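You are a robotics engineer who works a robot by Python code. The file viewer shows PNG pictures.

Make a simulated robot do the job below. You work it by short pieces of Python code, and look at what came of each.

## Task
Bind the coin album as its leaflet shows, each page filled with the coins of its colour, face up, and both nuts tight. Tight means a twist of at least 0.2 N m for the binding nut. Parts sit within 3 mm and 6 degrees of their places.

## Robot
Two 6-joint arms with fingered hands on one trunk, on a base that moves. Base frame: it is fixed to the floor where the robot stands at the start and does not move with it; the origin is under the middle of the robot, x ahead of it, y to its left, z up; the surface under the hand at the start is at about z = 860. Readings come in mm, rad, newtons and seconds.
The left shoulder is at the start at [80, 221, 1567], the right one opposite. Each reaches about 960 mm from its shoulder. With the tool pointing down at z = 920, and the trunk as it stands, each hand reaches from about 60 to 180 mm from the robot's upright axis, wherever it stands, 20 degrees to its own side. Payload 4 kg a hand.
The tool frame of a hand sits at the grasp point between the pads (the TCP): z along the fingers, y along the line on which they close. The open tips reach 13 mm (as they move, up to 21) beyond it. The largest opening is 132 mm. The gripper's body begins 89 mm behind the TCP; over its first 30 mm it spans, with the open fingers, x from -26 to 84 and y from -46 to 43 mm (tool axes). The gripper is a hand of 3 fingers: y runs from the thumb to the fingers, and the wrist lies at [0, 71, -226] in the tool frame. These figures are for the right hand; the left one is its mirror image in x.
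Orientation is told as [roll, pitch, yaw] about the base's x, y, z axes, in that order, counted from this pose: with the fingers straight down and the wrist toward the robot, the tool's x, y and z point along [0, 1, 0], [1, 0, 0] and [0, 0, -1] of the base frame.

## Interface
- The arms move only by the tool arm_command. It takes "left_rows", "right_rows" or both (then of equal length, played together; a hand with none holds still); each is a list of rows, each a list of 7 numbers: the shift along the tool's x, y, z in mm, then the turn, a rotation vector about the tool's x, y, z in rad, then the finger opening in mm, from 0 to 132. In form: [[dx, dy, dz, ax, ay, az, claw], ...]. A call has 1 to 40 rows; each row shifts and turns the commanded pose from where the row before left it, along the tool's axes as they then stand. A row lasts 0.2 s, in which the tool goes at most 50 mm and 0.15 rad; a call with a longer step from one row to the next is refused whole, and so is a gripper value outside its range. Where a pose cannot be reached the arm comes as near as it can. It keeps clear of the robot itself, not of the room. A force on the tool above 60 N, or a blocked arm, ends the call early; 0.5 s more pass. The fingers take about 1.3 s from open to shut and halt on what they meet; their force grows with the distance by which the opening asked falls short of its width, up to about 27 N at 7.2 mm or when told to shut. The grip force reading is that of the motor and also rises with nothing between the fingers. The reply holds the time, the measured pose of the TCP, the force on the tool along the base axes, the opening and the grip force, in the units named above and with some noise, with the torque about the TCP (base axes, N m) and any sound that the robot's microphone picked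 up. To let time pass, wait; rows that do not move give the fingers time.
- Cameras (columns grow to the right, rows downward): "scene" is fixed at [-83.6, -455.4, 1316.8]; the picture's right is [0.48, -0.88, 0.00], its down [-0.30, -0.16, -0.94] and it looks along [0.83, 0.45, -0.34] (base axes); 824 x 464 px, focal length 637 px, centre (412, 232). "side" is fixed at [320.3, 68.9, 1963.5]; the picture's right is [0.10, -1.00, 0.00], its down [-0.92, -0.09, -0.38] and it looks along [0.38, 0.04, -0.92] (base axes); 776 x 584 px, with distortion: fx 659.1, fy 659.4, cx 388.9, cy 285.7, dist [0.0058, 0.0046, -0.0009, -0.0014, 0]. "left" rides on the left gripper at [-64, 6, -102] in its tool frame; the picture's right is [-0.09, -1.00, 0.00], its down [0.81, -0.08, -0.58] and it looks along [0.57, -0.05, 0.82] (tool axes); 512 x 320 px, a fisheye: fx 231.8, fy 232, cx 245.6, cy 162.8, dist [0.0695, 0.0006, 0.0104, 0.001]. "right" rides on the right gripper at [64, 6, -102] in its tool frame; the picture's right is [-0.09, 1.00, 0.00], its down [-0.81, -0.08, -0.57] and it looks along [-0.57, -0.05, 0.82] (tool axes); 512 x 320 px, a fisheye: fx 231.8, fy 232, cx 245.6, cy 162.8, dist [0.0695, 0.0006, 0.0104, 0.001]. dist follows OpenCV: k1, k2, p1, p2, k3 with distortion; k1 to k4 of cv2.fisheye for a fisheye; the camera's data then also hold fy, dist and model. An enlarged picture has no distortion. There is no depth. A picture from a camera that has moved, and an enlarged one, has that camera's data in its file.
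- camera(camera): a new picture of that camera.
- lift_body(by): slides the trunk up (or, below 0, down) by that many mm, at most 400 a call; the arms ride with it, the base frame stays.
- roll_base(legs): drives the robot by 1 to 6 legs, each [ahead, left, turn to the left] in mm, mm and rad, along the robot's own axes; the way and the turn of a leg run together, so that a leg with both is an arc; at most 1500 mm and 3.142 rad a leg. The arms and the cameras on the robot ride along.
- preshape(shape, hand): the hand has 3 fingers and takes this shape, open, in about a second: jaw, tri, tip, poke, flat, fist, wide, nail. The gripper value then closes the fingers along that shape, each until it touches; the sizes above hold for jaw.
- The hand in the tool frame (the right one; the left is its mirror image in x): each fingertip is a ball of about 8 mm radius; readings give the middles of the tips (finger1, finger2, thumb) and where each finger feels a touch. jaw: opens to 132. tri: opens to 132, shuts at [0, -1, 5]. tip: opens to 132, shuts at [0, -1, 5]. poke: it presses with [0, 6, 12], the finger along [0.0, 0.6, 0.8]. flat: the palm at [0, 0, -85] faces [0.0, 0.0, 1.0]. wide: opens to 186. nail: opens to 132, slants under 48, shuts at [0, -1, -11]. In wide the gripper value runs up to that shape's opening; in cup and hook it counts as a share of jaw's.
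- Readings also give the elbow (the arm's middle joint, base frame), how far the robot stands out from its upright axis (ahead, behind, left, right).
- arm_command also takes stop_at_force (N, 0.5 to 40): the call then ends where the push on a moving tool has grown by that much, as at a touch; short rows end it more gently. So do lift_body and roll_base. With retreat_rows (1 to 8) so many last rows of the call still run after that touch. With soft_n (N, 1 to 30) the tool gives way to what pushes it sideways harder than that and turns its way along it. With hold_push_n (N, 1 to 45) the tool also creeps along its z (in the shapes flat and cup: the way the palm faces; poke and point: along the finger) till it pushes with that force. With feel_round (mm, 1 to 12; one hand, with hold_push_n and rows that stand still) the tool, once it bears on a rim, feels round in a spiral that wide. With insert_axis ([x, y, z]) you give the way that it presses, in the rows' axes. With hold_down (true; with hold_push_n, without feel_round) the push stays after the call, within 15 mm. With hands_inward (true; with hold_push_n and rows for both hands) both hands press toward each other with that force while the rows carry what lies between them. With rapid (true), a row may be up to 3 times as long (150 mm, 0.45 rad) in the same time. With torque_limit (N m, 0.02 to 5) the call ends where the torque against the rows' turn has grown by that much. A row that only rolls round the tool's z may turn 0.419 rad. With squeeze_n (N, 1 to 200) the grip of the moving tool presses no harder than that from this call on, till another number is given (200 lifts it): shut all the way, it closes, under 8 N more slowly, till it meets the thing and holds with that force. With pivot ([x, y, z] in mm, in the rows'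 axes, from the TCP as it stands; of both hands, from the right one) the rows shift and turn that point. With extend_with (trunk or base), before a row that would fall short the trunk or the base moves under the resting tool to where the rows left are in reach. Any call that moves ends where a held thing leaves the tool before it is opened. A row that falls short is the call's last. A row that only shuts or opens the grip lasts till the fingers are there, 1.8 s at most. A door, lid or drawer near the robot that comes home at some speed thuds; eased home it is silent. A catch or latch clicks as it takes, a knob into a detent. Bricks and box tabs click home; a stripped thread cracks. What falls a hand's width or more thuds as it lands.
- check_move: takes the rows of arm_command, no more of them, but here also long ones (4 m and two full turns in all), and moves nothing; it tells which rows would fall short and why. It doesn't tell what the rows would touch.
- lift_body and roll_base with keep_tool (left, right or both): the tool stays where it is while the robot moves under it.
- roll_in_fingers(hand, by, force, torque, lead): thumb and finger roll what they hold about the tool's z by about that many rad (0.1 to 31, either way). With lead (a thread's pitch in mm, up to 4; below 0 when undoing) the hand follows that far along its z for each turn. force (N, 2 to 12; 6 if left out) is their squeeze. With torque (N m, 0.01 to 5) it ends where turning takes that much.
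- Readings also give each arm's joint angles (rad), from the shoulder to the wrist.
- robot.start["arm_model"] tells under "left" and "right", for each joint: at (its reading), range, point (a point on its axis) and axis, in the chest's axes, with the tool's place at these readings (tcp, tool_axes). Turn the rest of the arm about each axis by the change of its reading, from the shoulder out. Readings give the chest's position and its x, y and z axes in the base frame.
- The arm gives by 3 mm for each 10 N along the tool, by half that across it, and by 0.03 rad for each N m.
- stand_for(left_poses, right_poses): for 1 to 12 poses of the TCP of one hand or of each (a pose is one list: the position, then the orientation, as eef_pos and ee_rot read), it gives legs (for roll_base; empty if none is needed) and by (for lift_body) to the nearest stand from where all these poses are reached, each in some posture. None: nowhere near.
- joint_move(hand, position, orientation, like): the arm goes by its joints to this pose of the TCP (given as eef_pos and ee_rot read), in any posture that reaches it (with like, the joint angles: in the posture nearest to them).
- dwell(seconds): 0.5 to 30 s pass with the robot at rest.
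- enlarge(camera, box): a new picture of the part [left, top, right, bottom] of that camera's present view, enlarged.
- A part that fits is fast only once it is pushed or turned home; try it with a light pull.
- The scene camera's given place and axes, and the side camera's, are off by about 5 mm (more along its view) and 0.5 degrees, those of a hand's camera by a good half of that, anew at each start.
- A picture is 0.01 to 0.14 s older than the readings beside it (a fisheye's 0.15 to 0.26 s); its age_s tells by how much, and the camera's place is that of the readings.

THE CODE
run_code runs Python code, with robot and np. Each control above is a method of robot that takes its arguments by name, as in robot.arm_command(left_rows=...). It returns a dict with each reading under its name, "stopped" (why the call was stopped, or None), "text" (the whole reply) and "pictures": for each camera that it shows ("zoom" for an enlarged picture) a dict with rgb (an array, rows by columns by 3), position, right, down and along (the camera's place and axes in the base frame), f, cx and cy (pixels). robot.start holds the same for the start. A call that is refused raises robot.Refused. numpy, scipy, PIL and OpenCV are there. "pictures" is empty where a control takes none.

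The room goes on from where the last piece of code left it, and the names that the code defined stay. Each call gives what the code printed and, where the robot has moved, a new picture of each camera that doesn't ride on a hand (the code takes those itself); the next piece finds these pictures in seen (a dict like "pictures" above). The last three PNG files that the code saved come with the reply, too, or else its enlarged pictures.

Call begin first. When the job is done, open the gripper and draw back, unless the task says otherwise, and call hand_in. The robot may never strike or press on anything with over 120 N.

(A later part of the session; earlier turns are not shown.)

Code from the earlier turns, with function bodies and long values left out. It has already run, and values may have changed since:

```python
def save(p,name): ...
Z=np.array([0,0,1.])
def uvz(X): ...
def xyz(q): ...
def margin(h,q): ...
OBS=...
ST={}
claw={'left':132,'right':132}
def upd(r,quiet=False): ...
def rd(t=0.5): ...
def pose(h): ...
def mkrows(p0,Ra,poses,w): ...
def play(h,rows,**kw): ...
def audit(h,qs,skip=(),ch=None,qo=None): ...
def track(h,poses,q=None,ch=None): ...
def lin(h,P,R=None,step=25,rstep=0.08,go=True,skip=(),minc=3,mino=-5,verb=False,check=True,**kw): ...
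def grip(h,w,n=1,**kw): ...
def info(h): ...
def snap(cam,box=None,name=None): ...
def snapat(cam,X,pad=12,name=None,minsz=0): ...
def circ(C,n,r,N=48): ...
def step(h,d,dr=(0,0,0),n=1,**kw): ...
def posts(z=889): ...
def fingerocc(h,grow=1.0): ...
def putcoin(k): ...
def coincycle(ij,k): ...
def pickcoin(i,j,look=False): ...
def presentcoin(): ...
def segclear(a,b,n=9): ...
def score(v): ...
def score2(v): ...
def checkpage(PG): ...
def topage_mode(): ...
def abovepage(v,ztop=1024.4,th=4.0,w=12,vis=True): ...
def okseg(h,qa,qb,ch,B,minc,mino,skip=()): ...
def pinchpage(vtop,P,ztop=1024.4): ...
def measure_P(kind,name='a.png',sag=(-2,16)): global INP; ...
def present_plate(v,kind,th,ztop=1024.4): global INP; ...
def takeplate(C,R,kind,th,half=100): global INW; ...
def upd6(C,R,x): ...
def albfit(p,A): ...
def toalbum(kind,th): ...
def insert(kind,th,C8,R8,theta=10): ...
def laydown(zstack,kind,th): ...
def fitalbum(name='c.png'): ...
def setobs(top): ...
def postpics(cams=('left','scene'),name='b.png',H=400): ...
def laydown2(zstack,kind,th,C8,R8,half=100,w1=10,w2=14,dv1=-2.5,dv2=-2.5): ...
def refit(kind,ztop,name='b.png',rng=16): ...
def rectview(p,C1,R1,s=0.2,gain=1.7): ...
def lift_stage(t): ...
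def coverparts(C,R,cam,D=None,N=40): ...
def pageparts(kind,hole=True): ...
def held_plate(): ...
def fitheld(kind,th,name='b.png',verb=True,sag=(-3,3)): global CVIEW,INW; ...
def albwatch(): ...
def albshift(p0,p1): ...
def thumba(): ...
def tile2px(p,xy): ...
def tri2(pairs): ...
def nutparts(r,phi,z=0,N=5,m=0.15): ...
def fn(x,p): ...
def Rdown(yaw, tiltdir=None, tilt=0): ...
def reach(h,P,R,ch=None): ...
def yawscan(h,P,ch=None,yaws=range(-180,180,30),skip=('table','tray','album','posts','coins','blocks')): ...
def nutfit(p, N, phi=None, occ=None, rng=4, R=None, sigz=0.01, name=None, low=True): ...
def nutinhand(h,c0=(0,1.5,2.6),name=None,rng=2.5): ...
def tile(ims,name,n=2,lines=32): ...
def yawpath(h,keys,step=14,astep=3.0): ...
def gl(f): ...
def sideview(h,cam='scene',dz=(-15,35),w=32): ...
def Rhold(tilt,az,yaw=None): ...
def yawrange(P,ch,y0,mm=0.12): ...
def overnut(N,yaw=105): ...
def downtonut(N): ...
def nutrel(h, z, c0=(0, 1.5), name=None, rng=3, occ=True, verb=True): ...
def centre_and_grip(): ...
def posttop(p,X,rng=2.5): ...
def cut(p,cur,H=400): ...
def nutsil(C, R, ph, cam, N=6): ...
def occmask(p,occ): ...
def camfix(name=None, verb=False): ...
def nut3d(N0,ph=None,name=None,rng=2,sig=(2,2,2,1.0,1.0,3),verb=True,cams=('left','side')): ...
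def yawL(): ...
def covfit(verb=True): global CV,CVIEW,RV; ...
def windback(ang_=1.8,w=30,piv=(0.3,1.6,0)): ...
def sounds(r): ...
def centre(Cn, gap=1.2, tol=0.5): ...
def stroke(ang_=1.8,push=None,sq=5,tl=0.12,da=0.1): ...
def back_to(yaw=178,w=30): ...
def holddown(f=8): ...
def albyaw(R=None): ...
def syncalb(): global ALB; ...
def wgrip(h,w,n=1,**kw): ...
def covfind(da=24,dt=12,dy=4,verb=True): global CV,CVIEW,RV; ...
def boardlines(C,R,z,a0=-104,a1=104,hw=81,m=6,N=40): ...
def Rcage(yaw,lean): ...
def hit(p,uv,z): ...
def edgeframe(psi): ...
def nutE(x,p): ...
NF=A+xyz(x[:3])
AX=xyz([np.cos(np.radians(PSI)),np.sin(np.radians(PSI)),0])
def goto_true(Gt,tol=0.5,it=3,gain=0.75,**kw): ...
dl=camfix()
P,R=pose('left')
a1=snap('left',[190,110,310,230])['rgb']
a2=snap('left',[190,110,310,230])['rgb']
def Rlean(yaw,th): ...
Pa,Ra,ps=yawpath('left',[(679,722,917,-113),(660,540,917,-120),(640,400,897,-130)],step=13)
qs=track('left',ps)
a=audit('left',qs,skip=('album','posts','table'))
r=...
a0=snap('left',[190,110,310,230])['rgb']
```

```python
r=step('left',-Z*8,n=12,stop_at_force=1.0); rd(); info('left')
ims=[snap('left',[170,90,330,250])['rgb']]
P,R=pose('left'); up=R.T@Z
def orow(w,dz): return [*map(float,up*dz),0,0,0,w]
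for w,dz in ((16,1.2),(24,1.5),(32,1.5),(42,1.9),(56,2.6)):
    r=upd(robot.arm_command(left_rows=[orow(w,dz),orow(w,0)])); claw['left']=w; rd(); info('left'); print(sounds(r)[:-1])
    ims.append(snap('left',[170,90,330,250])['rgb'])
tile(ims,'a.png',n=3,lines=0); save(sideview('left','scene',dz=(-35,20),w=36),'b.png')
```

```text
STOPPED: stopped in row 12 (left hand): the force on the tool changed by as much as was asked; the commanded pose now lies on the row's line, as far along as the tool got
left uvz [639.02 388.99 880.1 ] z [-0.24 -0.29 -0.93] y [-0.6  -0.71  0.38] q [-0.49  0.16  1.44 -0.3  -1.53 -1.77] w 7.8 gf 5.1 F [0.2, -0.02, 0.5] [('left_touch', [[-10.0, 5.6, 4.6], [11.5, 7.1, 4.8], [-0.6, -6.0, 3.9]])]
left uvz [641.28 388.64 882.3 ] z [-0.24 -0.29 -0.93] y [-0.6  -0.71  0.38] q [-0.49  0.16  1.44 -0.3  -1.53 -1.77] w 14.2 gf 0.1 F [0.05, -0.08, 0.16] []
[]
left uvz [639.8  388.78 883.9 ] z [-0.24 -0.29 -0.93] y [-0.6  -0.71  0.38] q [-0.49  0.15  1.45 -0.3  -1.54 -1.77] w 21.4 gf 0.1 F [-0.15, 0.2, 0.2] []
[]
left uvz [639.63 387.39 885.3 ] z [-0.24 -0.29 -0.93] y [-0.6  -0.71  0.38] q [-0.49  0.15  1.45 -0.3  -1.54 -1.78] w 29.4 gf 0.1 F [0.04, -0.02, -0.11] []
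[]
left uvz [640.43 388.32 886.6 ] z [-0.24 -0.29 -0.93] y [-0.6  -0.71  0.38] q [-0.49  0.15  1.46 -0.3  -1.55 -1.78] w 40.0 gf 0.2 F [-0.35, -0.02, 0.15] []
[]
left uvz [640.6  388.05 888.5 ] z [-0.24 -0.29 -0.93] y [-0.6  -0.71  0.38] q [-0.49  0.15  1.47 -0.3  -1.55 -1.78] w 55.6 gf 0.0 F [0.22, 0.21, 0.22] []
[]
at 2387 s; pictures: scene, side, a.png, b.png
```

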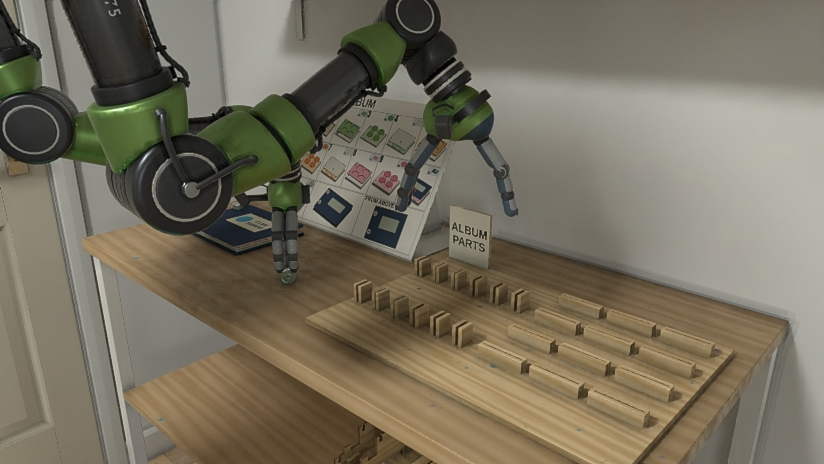

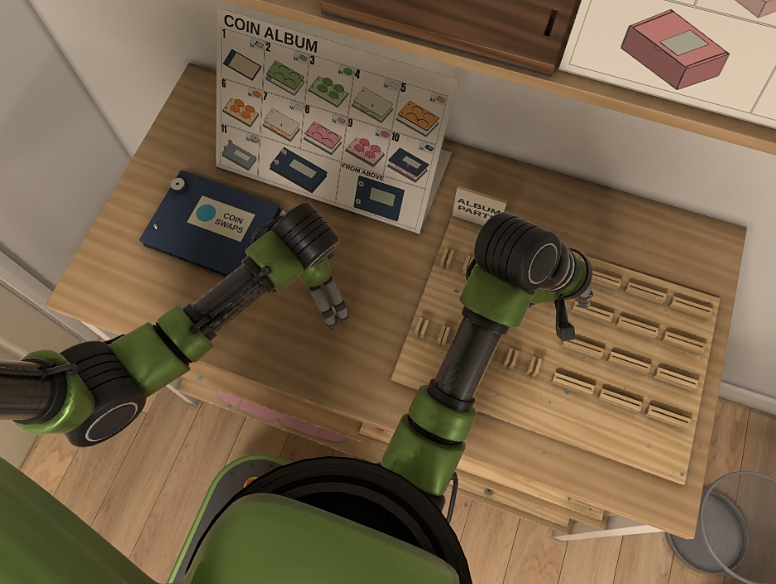

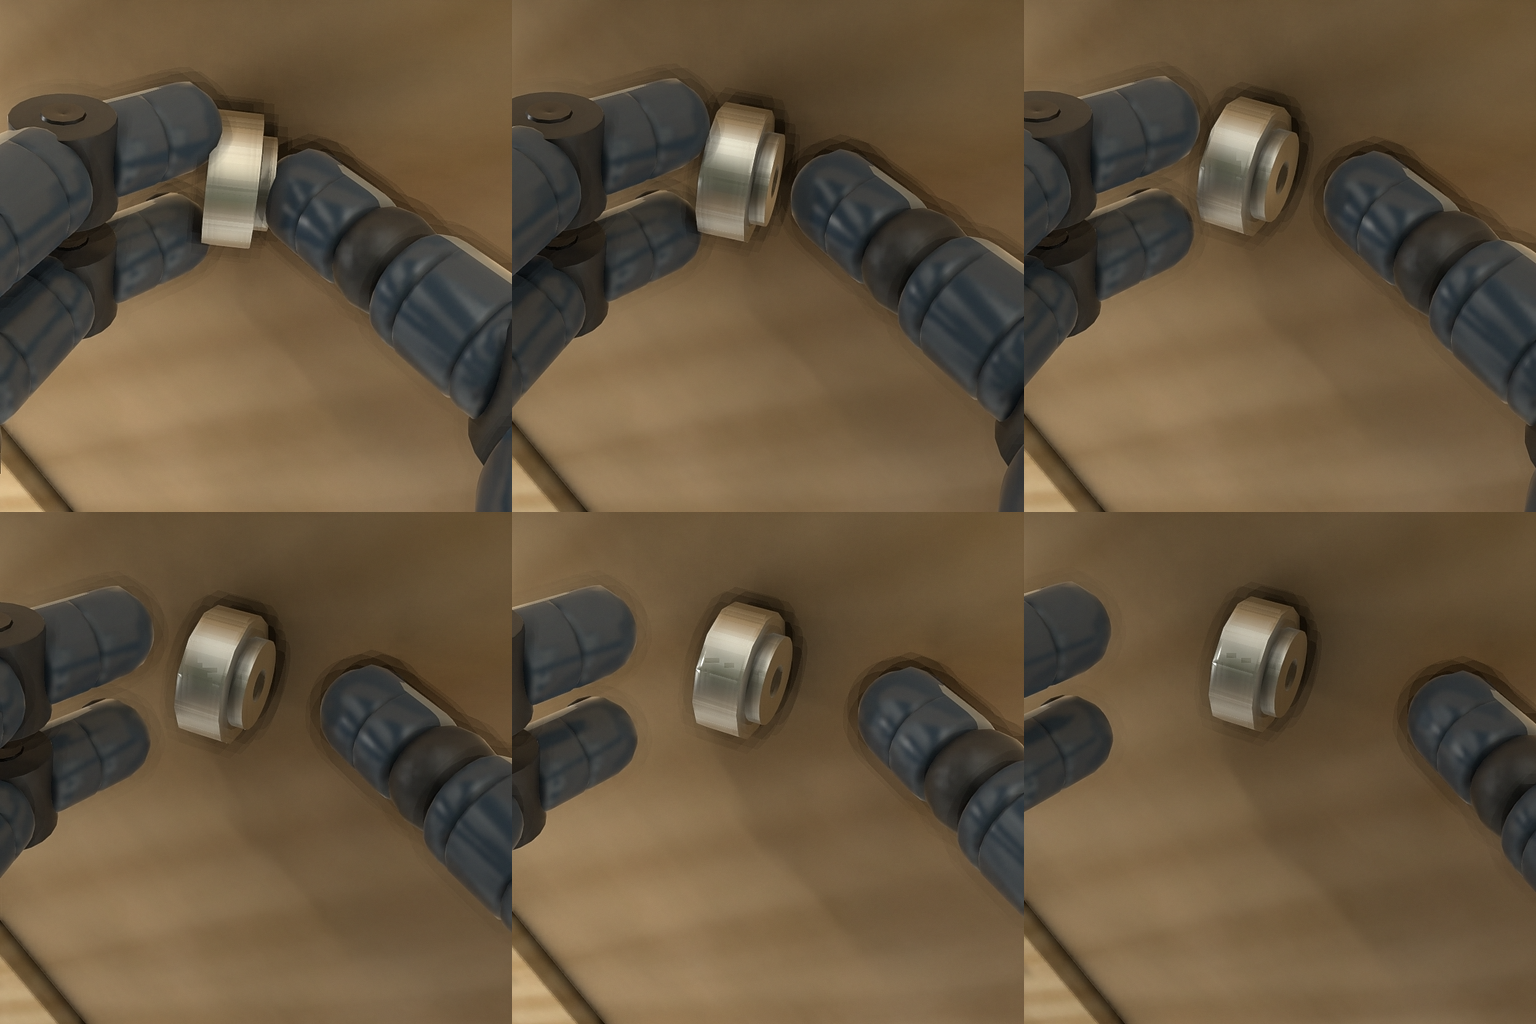

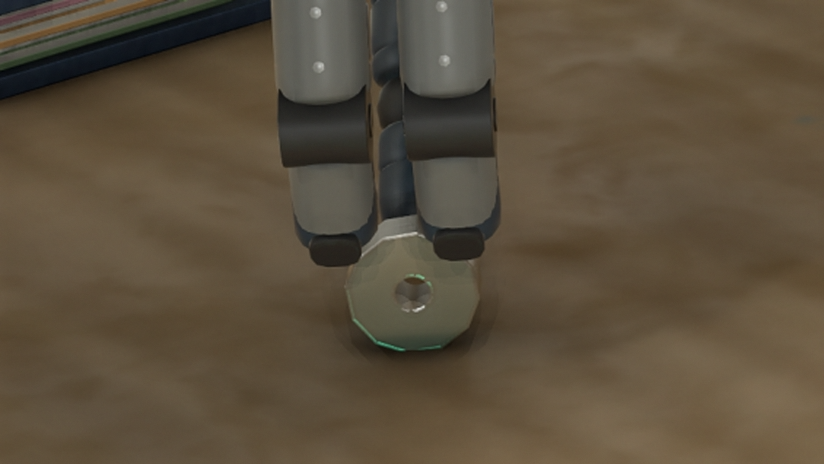

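```python
r=step('left',Z*22,n=4); rd()
P,R=pose('left'); lin('left',np.r_[P[:2],908]-xyz([4,5,0]),Rdown(-130),check=False); grip('left',70); rd(); info('left')
P,R=pose('left'); N0=np.r_[P[:2],873.9]
pl_=snapat('left',circ(N0,Z,26),2); sc_=snapat('scene',circ(N0,Z,26),2)
save(pl_,'a.png'); save(sc_,'b.png')
```

```text
left uvz [634.8  383.68 907.6 ] z [-0. -0. -1.] y [-0.64 -0.77  0.  ] q [-0.71  0.13  1.52 -0.7  -1.64 -1.61] w 69.1 gf 0.0 F [-0.19, -0.47, 0.24] []
at 2392 s; pictures: scene, side, a.png, b.png
```

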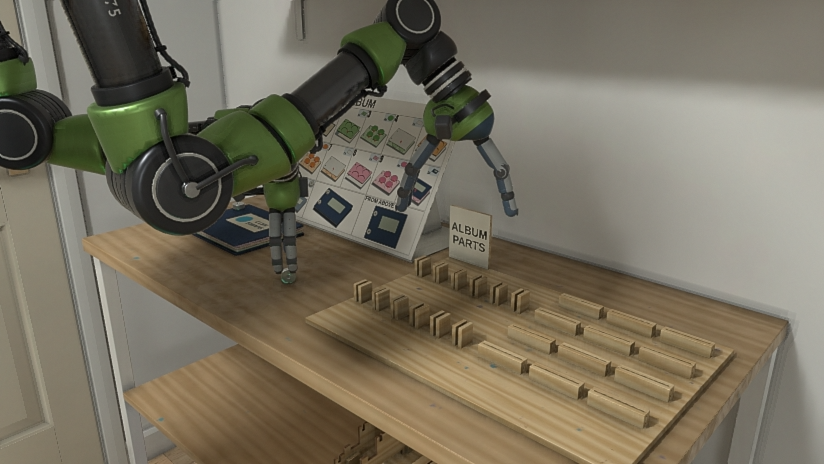

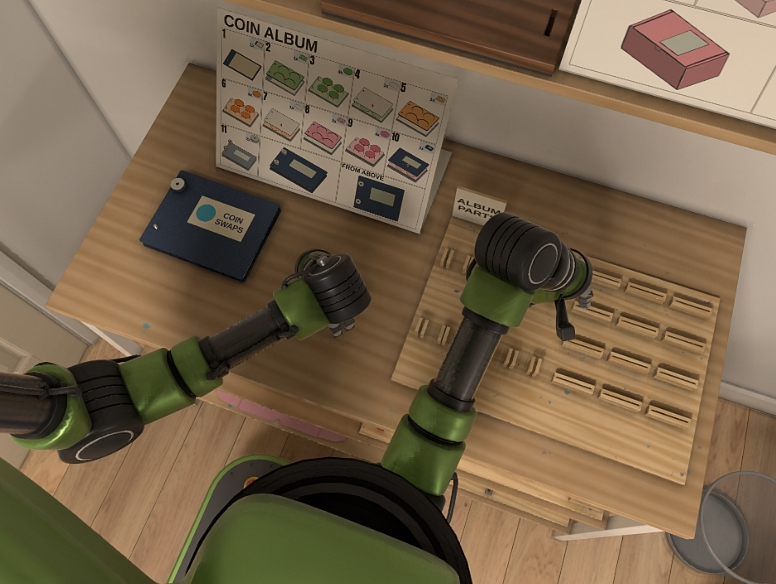

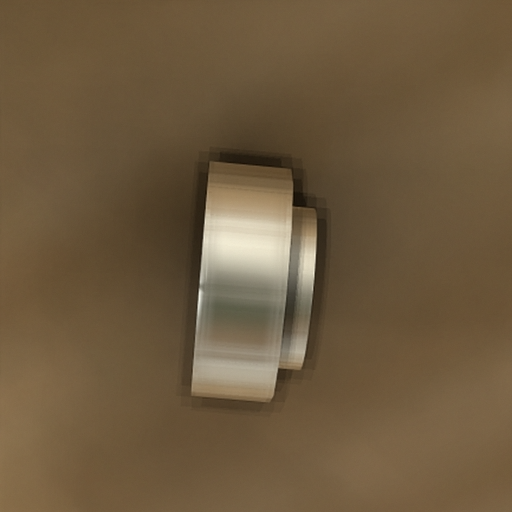

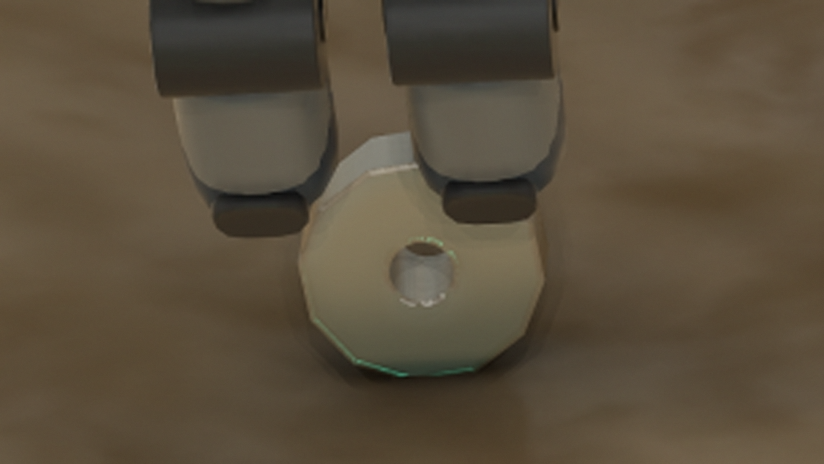

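```python
F=hit(pl_,(200,279),873.9); F2=hit(sc_,(423,273),873.9); P,R=pose('left'); print(uvz(F),uvz(F2),R.T@(F-P),ST['left_fingertips'])
ft=np.array(ST['left_fingertips'][0])
Gt=F+R[:,1]*12+Z*6.0-R@ft; print(uvz(Gt))
r=step('left',np.r_[(Gt-P)[:2],0],n=5); rd(); P,R=pose('left')
r=step('left',Gt-P,n=7,stop_at_force=1.5); rd(); info('left'); P,R=pose('left'); print(R.T@(F-P))
ims=[snap('left',[120,70,320,270])['rgb']]
for k in range(3):
    r=step('left',-R[:,1]*6+Z*(0.5 if k==0 else 2.5),n=5,stop_at_force=2); rd(); print(sounds(r)[:-1],ST['left_mean force']); ims.append(snap('left',[120,70,320,270])['rgb'])
tile(ims,'a.png',n=2,lines=0); save(snapat('scene',circ(N0,Z,40),2),'b.png')
```

```text
[631.12 378.37 873.9 ] [629.1  374.22 873.9 ] [ 0.63  6.37 33.71] [[-11.9, 43.4, 4.4], [11.8, 42.5, 5.3], [-0.4, -44.1, 4.5]]
[660.43 394.77 884.23]
left uvz [660.85 393.63 883.7 ] z [-0. -0. -1.] y [-0.64 -0.77  0.  ] q [-0.65  0.17  1.4  -0.7  -1.54 -1.6 ] w 69.1 gf 0.0 F [0.15, 0.28, -0.32] []
[-12.95  30.78   9.87]
[] [0.2, -0.1, 0.03]
[] [0.48, -0.25, 0.41]
[] [0.3, -0.02, 0.31]
at 2402 s; pictures: scene, side, a.png, b.png
```

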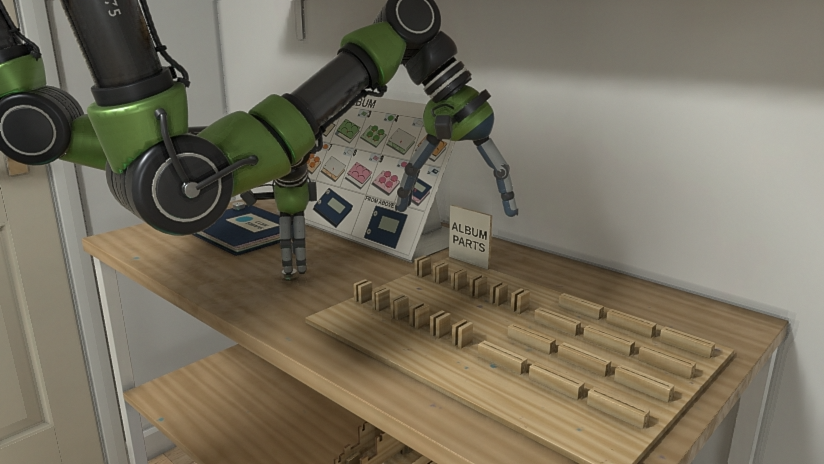

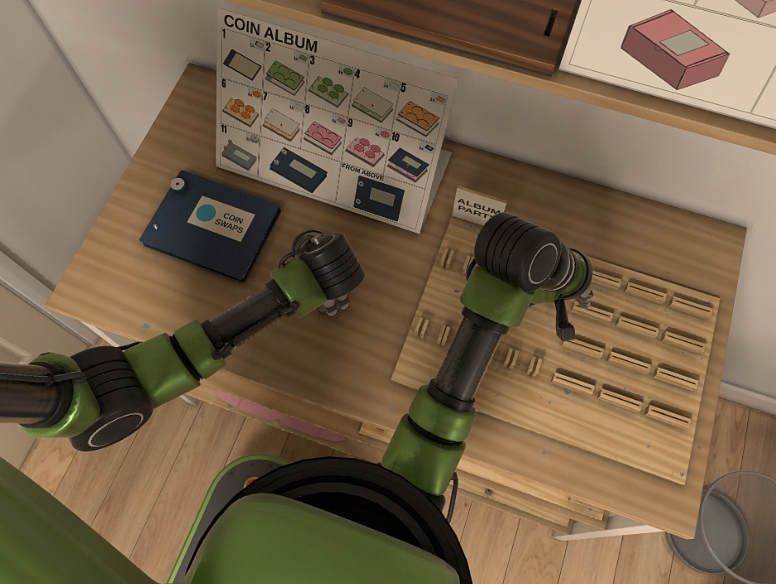

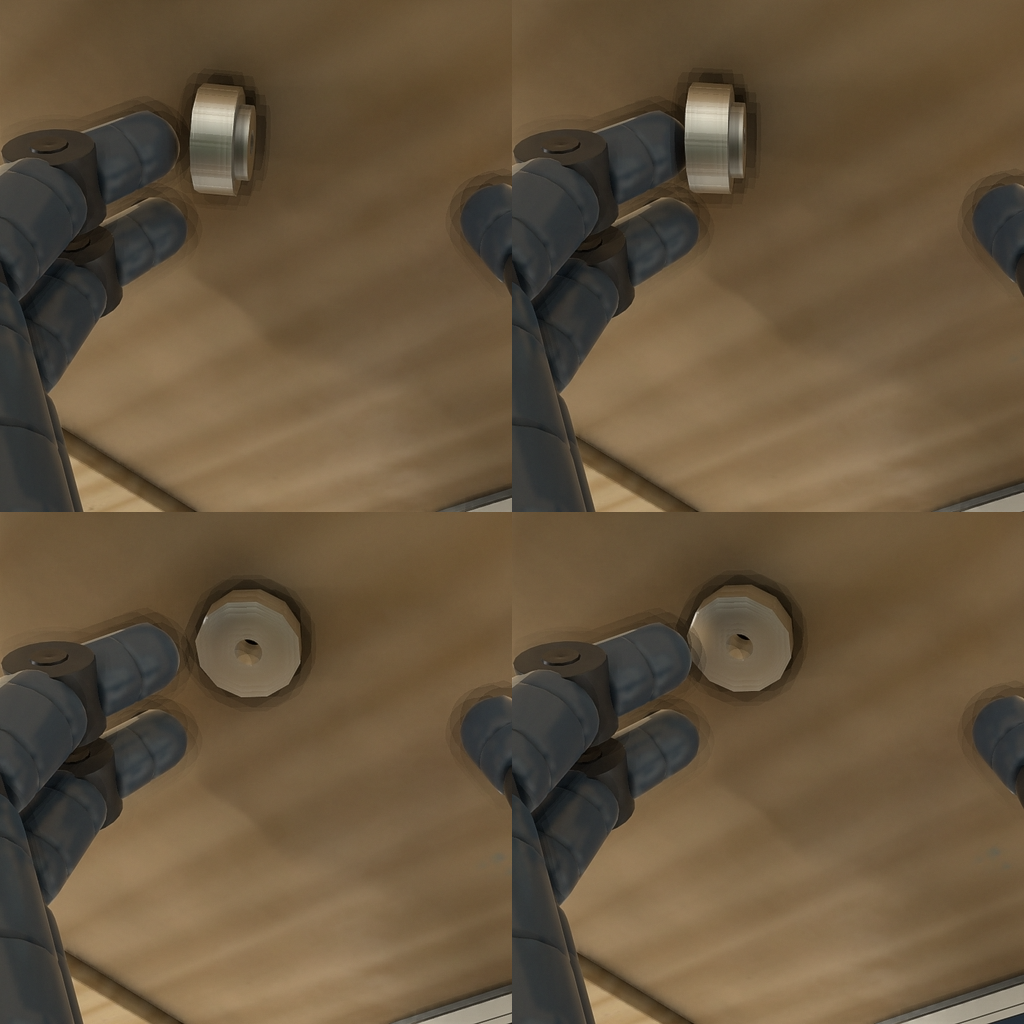

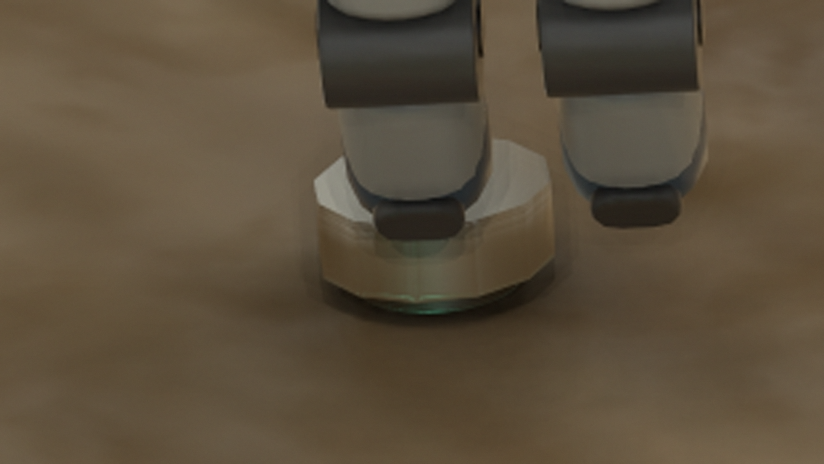

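```python
r=step('left',Z*30,n=4); rd()
N1=F-pose('left')[1][:,1]*21; N1[2]=872.6
p=snapat('left',circ(N1,Z,26),1); N1,ph,inf=nutfit(p,N1,occ=fingerocc('left'),rng=5,name='a.png'); print(uvz(N1),inf['inl'],inf['n'])
g=uvz(N1); OBS['nutA']=([g[0]-14,g[1]-14,860],[g[0]+14,g[1]+14,874])
r=step('left',Z*35,n=3); grip('left',34); rd()
N=overnut(N1)
```

```text
[648.14 395.64 872.6 ] 106 108
jgo left 53 {'room': (51.8, 'nutA', 14), 'other': (127.6, (3, 24)), 'body': 62.6, 'margin': 0.33, 'minJ6': 1.34}
[645.58 396.13 872.6 ] 12.324206091530192 107 108 0.33
left uvz [646.07 396.15 897.2 ] z [ 0. -0. -1.] y [-0.26  0.97 -0.  ] q [-0.38  0.03  1.61  0.58 -1.22  2.14] w 33.0 gf 0.0 F [-0.35, 0.08, 0.16] []
at 2421 s; pictures: scene, side, a.png, b.png
```

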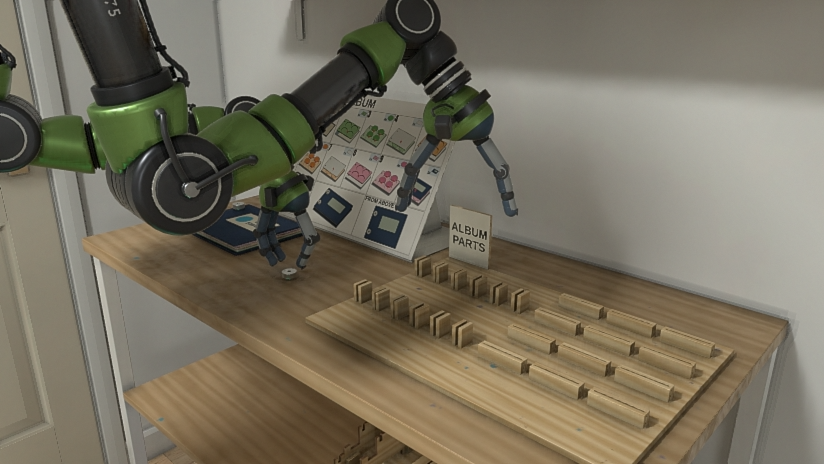

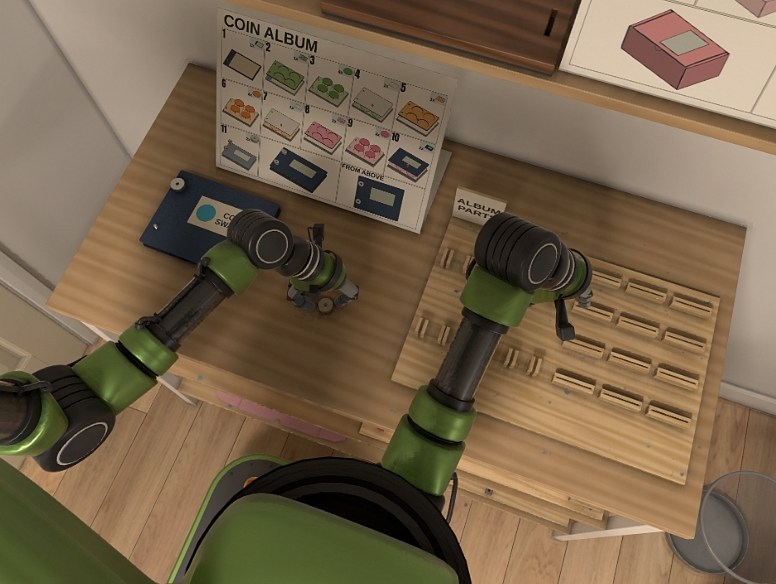

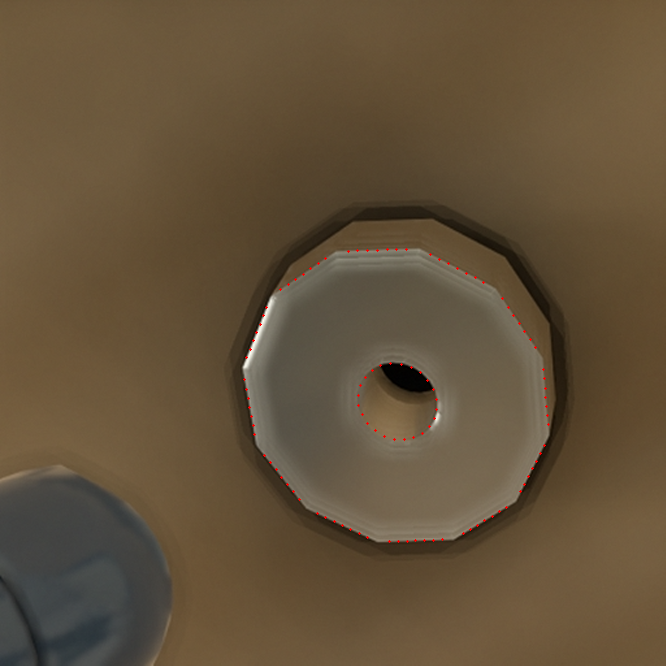

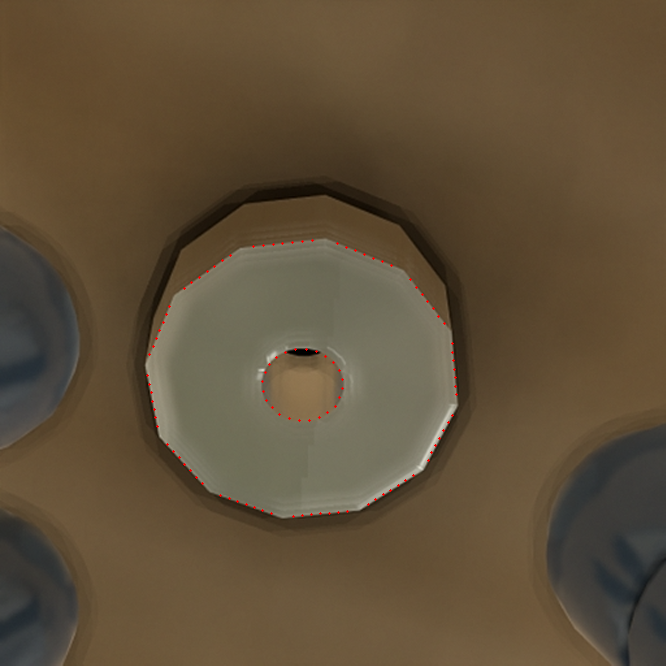

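```python
r=step('left',[0,0,0],dr=(0,0,np.radians(12.3)),n=3); rd()
downtonut(N); cN=centre_and_grip(); print(cN)
save(sideview('left','scene',dz=(-30,30),w=30),'c.png')
```

```text
STOPPED: stopped in row 12 (left hand): the force on the tool changed by as much as was asked; the commanded pose now lies on the row's line, as far along as the tool got
left uvz [647.24 394.39 874.9 ] z [-0. -0. -1.] y [-0.46  0.89 -0.  ] q [-0.41  0.    1.58  0.49 -1.05  2.34] w 32.9 gf 0.1 F [-0.07, -0.25, 0.13] []
nut top in tool [0.66 2.32 2.29] tcp over table 13.600000000000023
  nut top in tool [-0.12  1.49  2.6 ] phi 15.9 105 108 0.48
  nut top in tool [-0.11  0.92  2.6 ] phi 16.7 88 108 0.5
left uvz [648.09 394.71 874.1 ] z [-0. -0. -1.] y [-0.46  0.89 -0.  ] q [-0.41  0.01  1.57  0.49 -1.05  2.33] w 33.9 gf 0.1 F [-0.97, 0.84, 3.27] [('left_touch', [[-12.7, 24.0, 14.8], None, [-1.8, -28.2, 15.1]])]
left uvz [647.21 396.13 874.7 ] z [-0. -0. -1.] y [-0.46  0.89 -0.  ] q [-0.41  0.01  1.57  0.49 -1.05  2.33] w 18.1 gf 4.9 F [0.53, -0.44, 2.51] [('left_touch', [[-8.8, 10.5, 4.8], [8.9, 12.6, 8.3], [-0.2, -12.8, 6.4]])]
  nut top in tool [0.76 2.19 2.4 ] phi 14.9 80 108 0.39
left uvz [646.41 395.21 883.8 ] z [-0. -0. -1.] y [-0.46  0.89 -0.  ] q [-0.41  0.    1.6   0.48 -1.07  2.34] w 17.7 gf 5.1 F [0.0, 0.05, -0.22] [('left_touch', [[-9.2, 10.9, 4.7], [9.3, 12.5, 5.1], [0.0, -11.5, 3.2]])]
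  nut top in tool [0.74 2.41 2.4 ] phi 14.4 77 108 0.52
[0.74 2.41 2.4 ]
at 2435 s; pictures: scene, side, b.png, a.png, c.png
```

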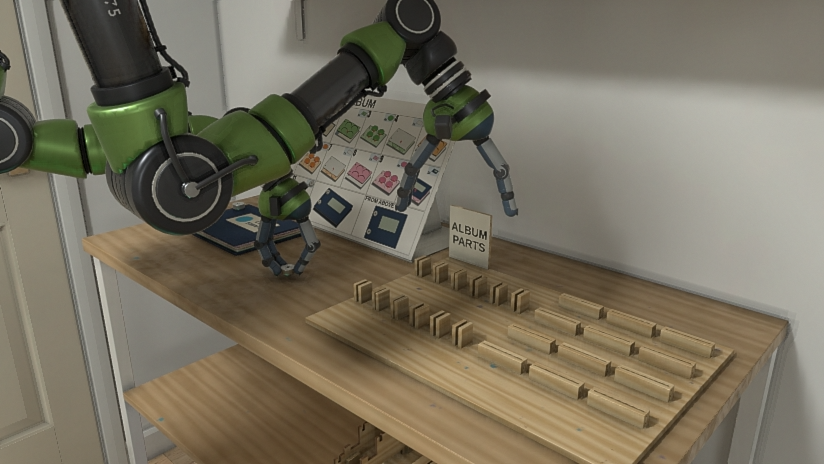

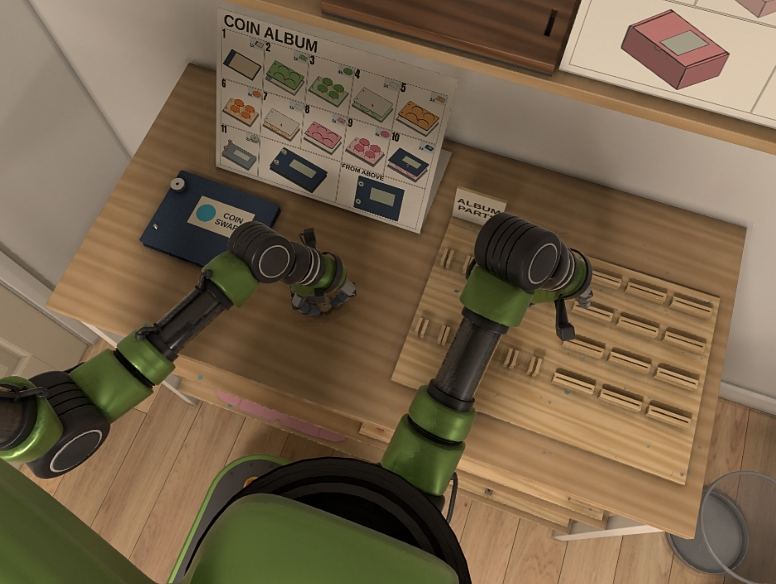

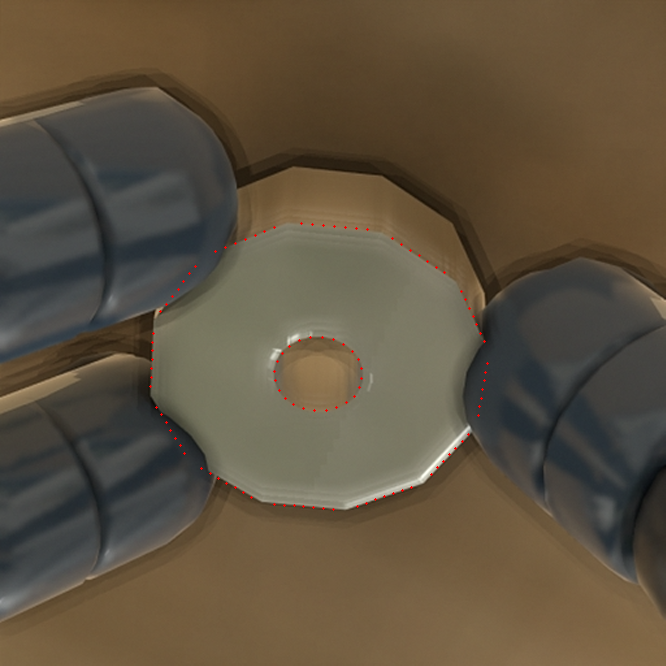

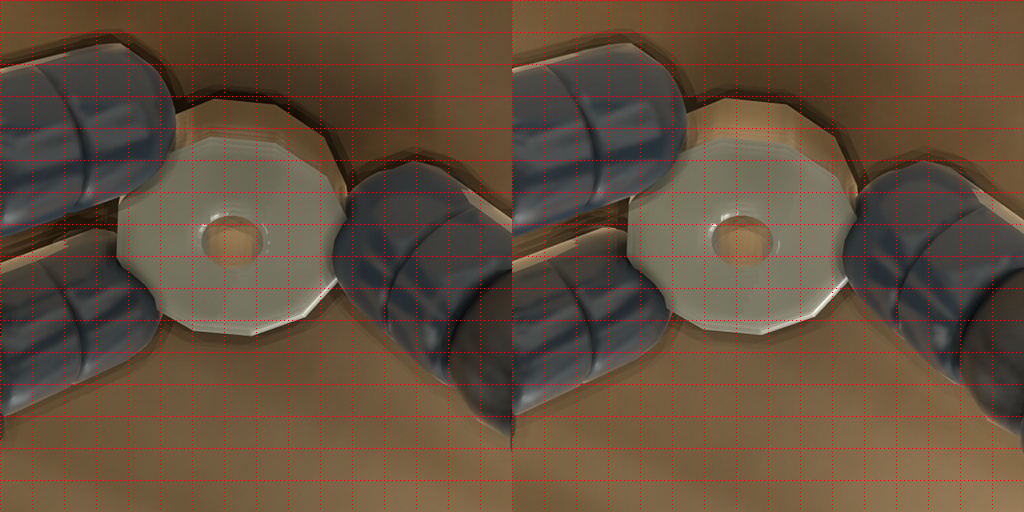

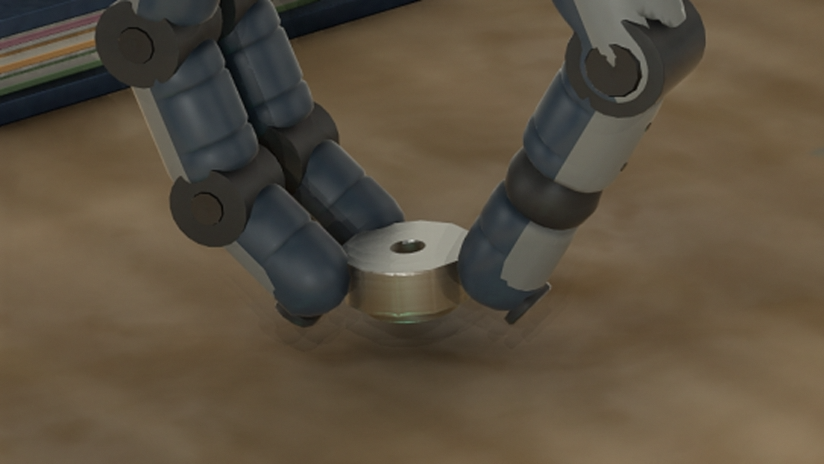

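```python
X0=posts(890.3)[0]
pp=snapat('side',circ(X0,Z,9),1); XP,cur,inf=posttop(pp,X0,rng=2); print('post',uvz(XP),inf['inl'],inf['n']); g=uvz(XP)
Pa,Ra,ps=yawpath('left',[(648,402,912,117),(664,600,916,145),(g[0]+2.2,g[1]+0.5,914,178)],step=12)
qs=track('left',ps); a=audit('left',qs,skip=('nutA',)); print(a,len(ps))
rows=mkrows(Pa,Ra,ps,0)
if a['room'][0]>4 and a['body']>20:
    r=play('left',rows); rd(); info('left'); OBS.pop('nutA',None)
    dl=camfix(); P,R=pose('left'); C,Rn,ph=nut3d(P-dl+R@np.array([0.5,2.3,2.2]),None,'a.png'); print('post - nut',uvz(XP-C))
```

```text
post [681.57 742.98 890.3 ] 21 24
{'room': (9.0, 'posts', 14), 'other': (214.5, (0, 10)), 'body': 62.1, 'margin': 0.32, 'minJ6': 1.06} 33
left uvz [683.68 744.95 911.7 ] z [ 0. -0. -1.] y [-1.    0.04 -0.  ] q [ 0.37 -0.02  1.71  0.3  -1.05  2.68] w 17.2 gf 5.4 F [0.27, 0.06, -0.25] [('left_touch', [[-9.1, 10.1, 5.2], [9.3, 10.8, 5.5], [1.2, -12.3, 4.1]])]
  nut [684.41 741.96 909.45] tilt [0.6 0.3] phi 11.7 69 0.3 sc 0.3 dl [-1.66  1.23  1.16] in tool [1.79 0.87 1.1 ]
post - nut [ -2.84   1.02 -19.15]
at 2443 s; pictures: scene, side, a.png
```

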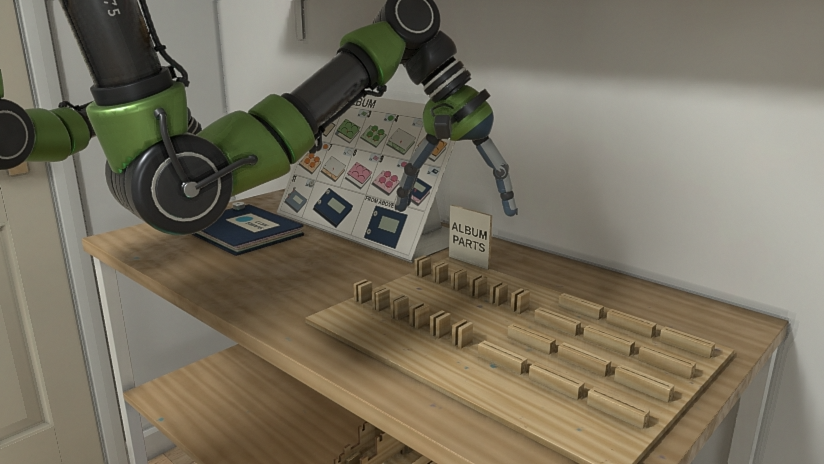

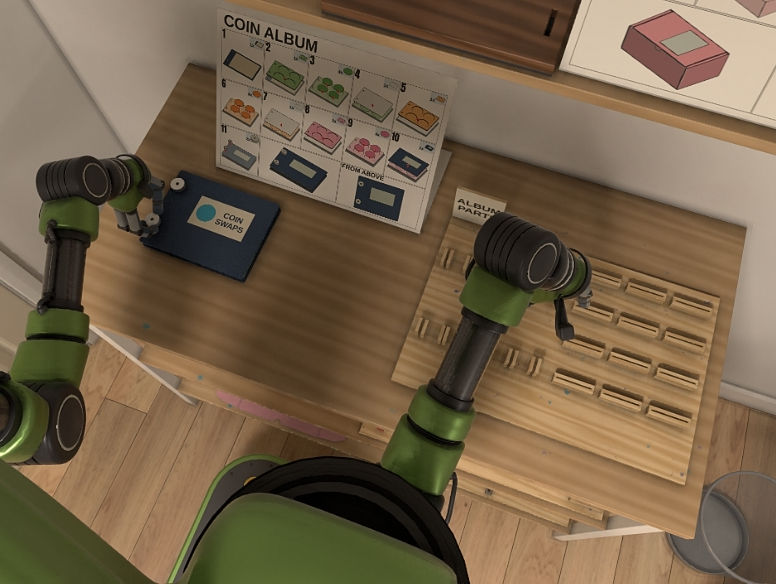

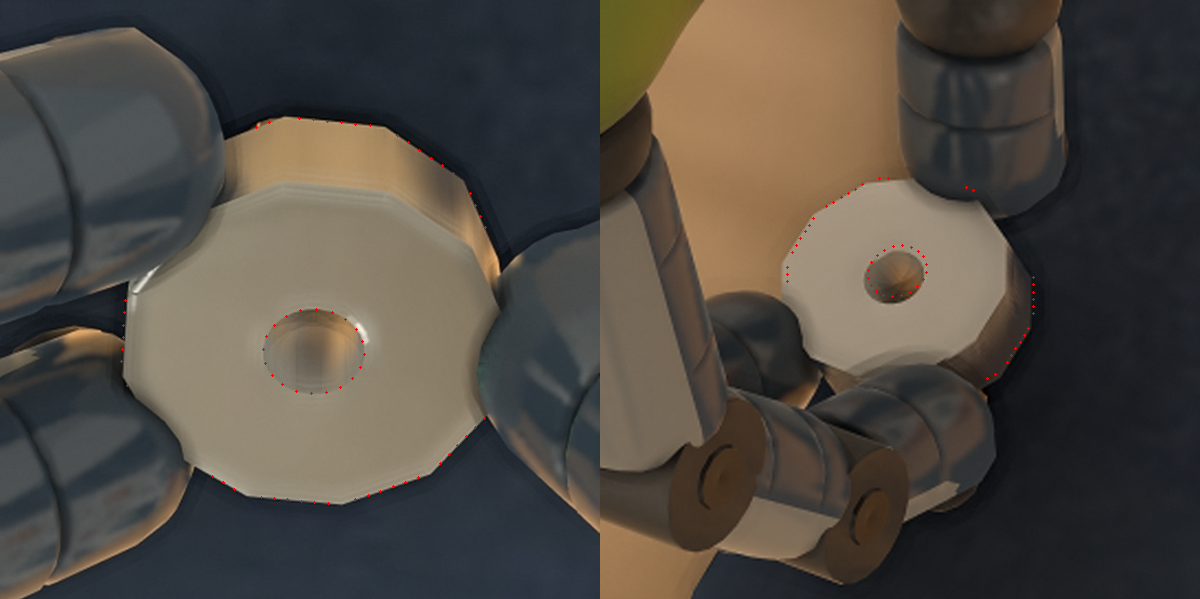

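```python
def nutnow(name=None,verb=True):
    dl=camfix(); P,R=pose('left'); return nut3d(P-dl+R@np.array([0.7,2.0,2.0]),None,name,verb=verb)
for zt in (906,904.3,904.0,904.0):
    e=np.r_[XP[:2],zt]-C; e[:2]*=0.6
    r=step('left',e,n=3,stop_at_force=1.5); rd(); C,Rn,ph=nutnow('a.png'); print('post - nut',uvz(XP-C),ST['left_mean force'])
    if np.abs((XP-C)[:2]).max()<0.45 and C[2]<905: break
```

```text
nut [681.83 742.47 905.65] tilt [0.4 0.3] phi 12.0 70 0.31 sc 0.0 dl [-0.81  0.78  1.5 ] in tool [0.17 1.   1.45]
post - nut [ -0.25   0.51 -15.35] [-0.14, -0.21, 0.04]
  nut [681.87 742.82 903.51] tilt [0.  0.6] phi 11.9 76 0.3 sc 0.1 dl [-1.09  1.07  1.27] in tool [1.27 1.48 1.21]
post - nut [ -0.3    0.16 -13.21] [-0.05, -0.01, -0.46]
at 2447 s; pictures: scene, side, a.png
```

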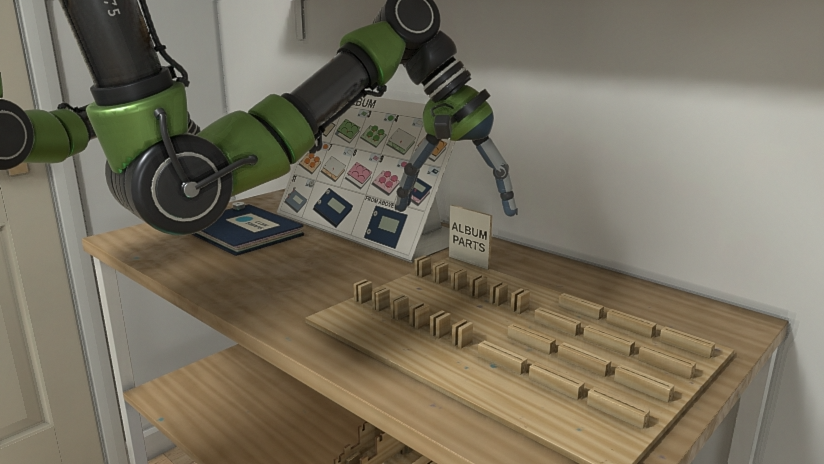

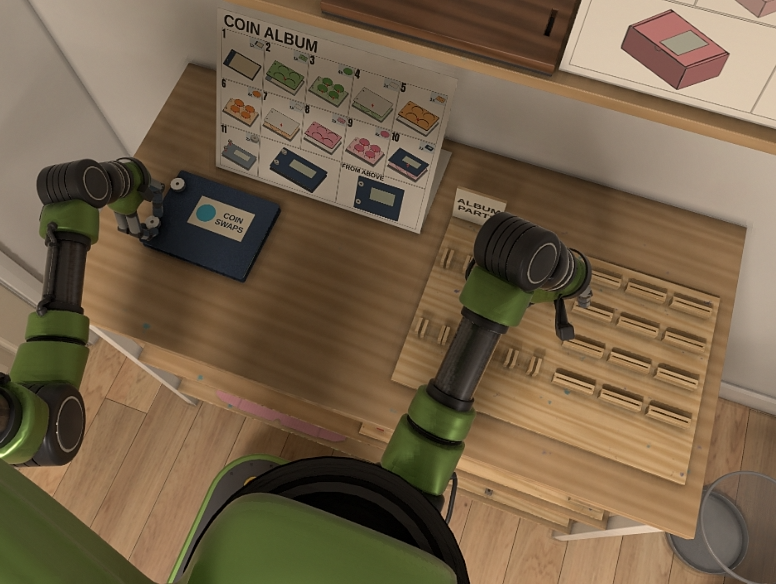

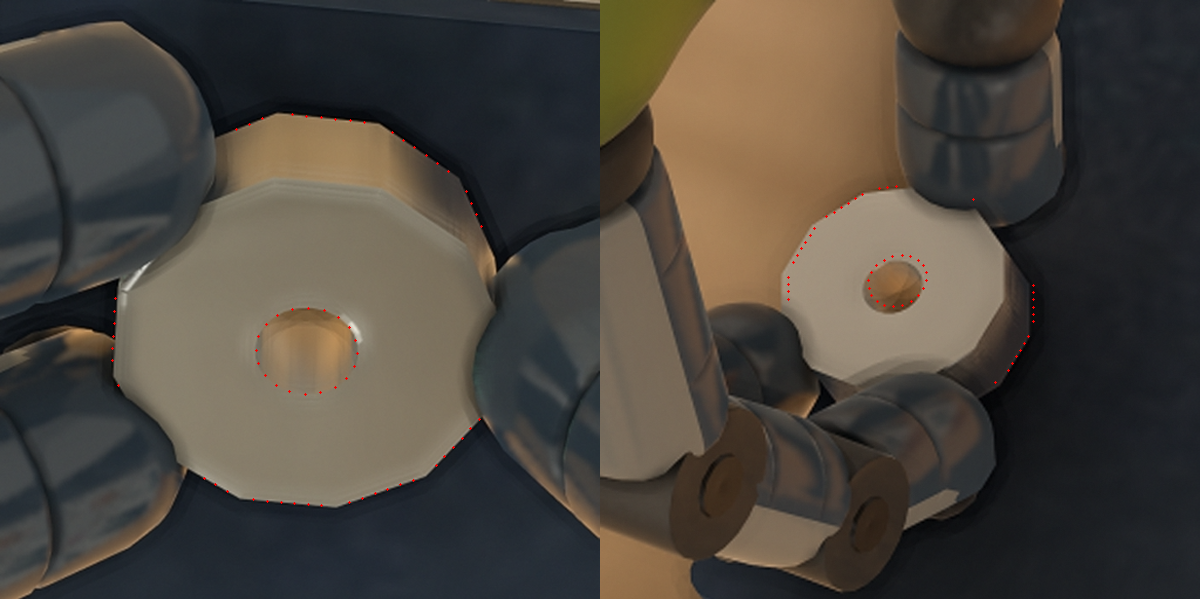

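```python
for k in range(7):
    e=np.r_[(XP-C)[:2]*0.25,-1.1] 
    r=step('left',e,n=2); rd(); F_=np.array(ST['left_mean force']); C,Rn,ph=nutnow('a.png'); print(k,'post - nut',uvz(XP-C),'over cover',(C[2]-882.9).round(2),'F',F_,ST['left_width'])
    if F_[2]>1.2 or np.abs(F_[:2]).max()>2.0: break
```

```text
nut [681.26 743.05 902.89] tilt [0.  0.8] phi 12.0 70 0.33 sc 0.0 dl [-1.65  1.14  1.14] in tool [-0.03  1.92  1.97]
0 post - nut [  0.31  -0.06 -12.59] over cover 19.99 F [ 0.44  0.05 -0.16] 17.2
  nut [681.77 743.48 901.6 ] tilt [0.1 0.9] phi 11.6 71 0.35 sc -0.2 dl [-0.39  0.51  2.09] in tool [0.56 2.4  1.1 ]
1 post - nut [ -0.2  -0.5 -11.3] over cover 18.7 F [ 0.09 -0.08 -0.37] 17.2
  nut [681.95 743.11 900.3 ] tilt [-0.2  0.8] phi 11.8 74 0.33 sc -0.2 dl [-1.64  0.99  0.96] in tool [0.94 1.48 0.64]
2 post - nut [ -0.38  -0.13 -10.  ] over cover 17.4 F [ 0.67 -0.47  0.12] 17.2
  nut [681.92 741.82 897.64] tilt [-0.3  1. ] phi 12.2 71 0.24 sc 1.8 dl [0.11 0.82 1.58] in tool [0.48 1.19 2.18]
3 post - nut [-0.34  1.17 -7.34] over cover 14.74 F [ 1.26 -0.55  0.07] 17.2
  nut [682.09 742.34 897.87] tilt [0.1 0.9] phi 12.3 68 0.27 sc 0.8 dl [-1.07  0.65  1.65] in tool [1.05 2.37 1.66]
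4 post - nut [-0.52  0.65 -7.57] over cover 14.97 F [ 0.73 -0.81  0.51] 17.2
  nut [682.18 742.25 897.79] tilt [0.3 0.8] phi 12.4 69 0.23 sc 0.9 dl [-1.19  0.68  1.67] in tool [1.08 2.3  1.53]
5 post - nut [-0.61  0.74 -7.49] over cover 14.89 F [ 1.28 -0.96  1.69] 17.2
at 2453 s; pictures: scene, side, a.png
```

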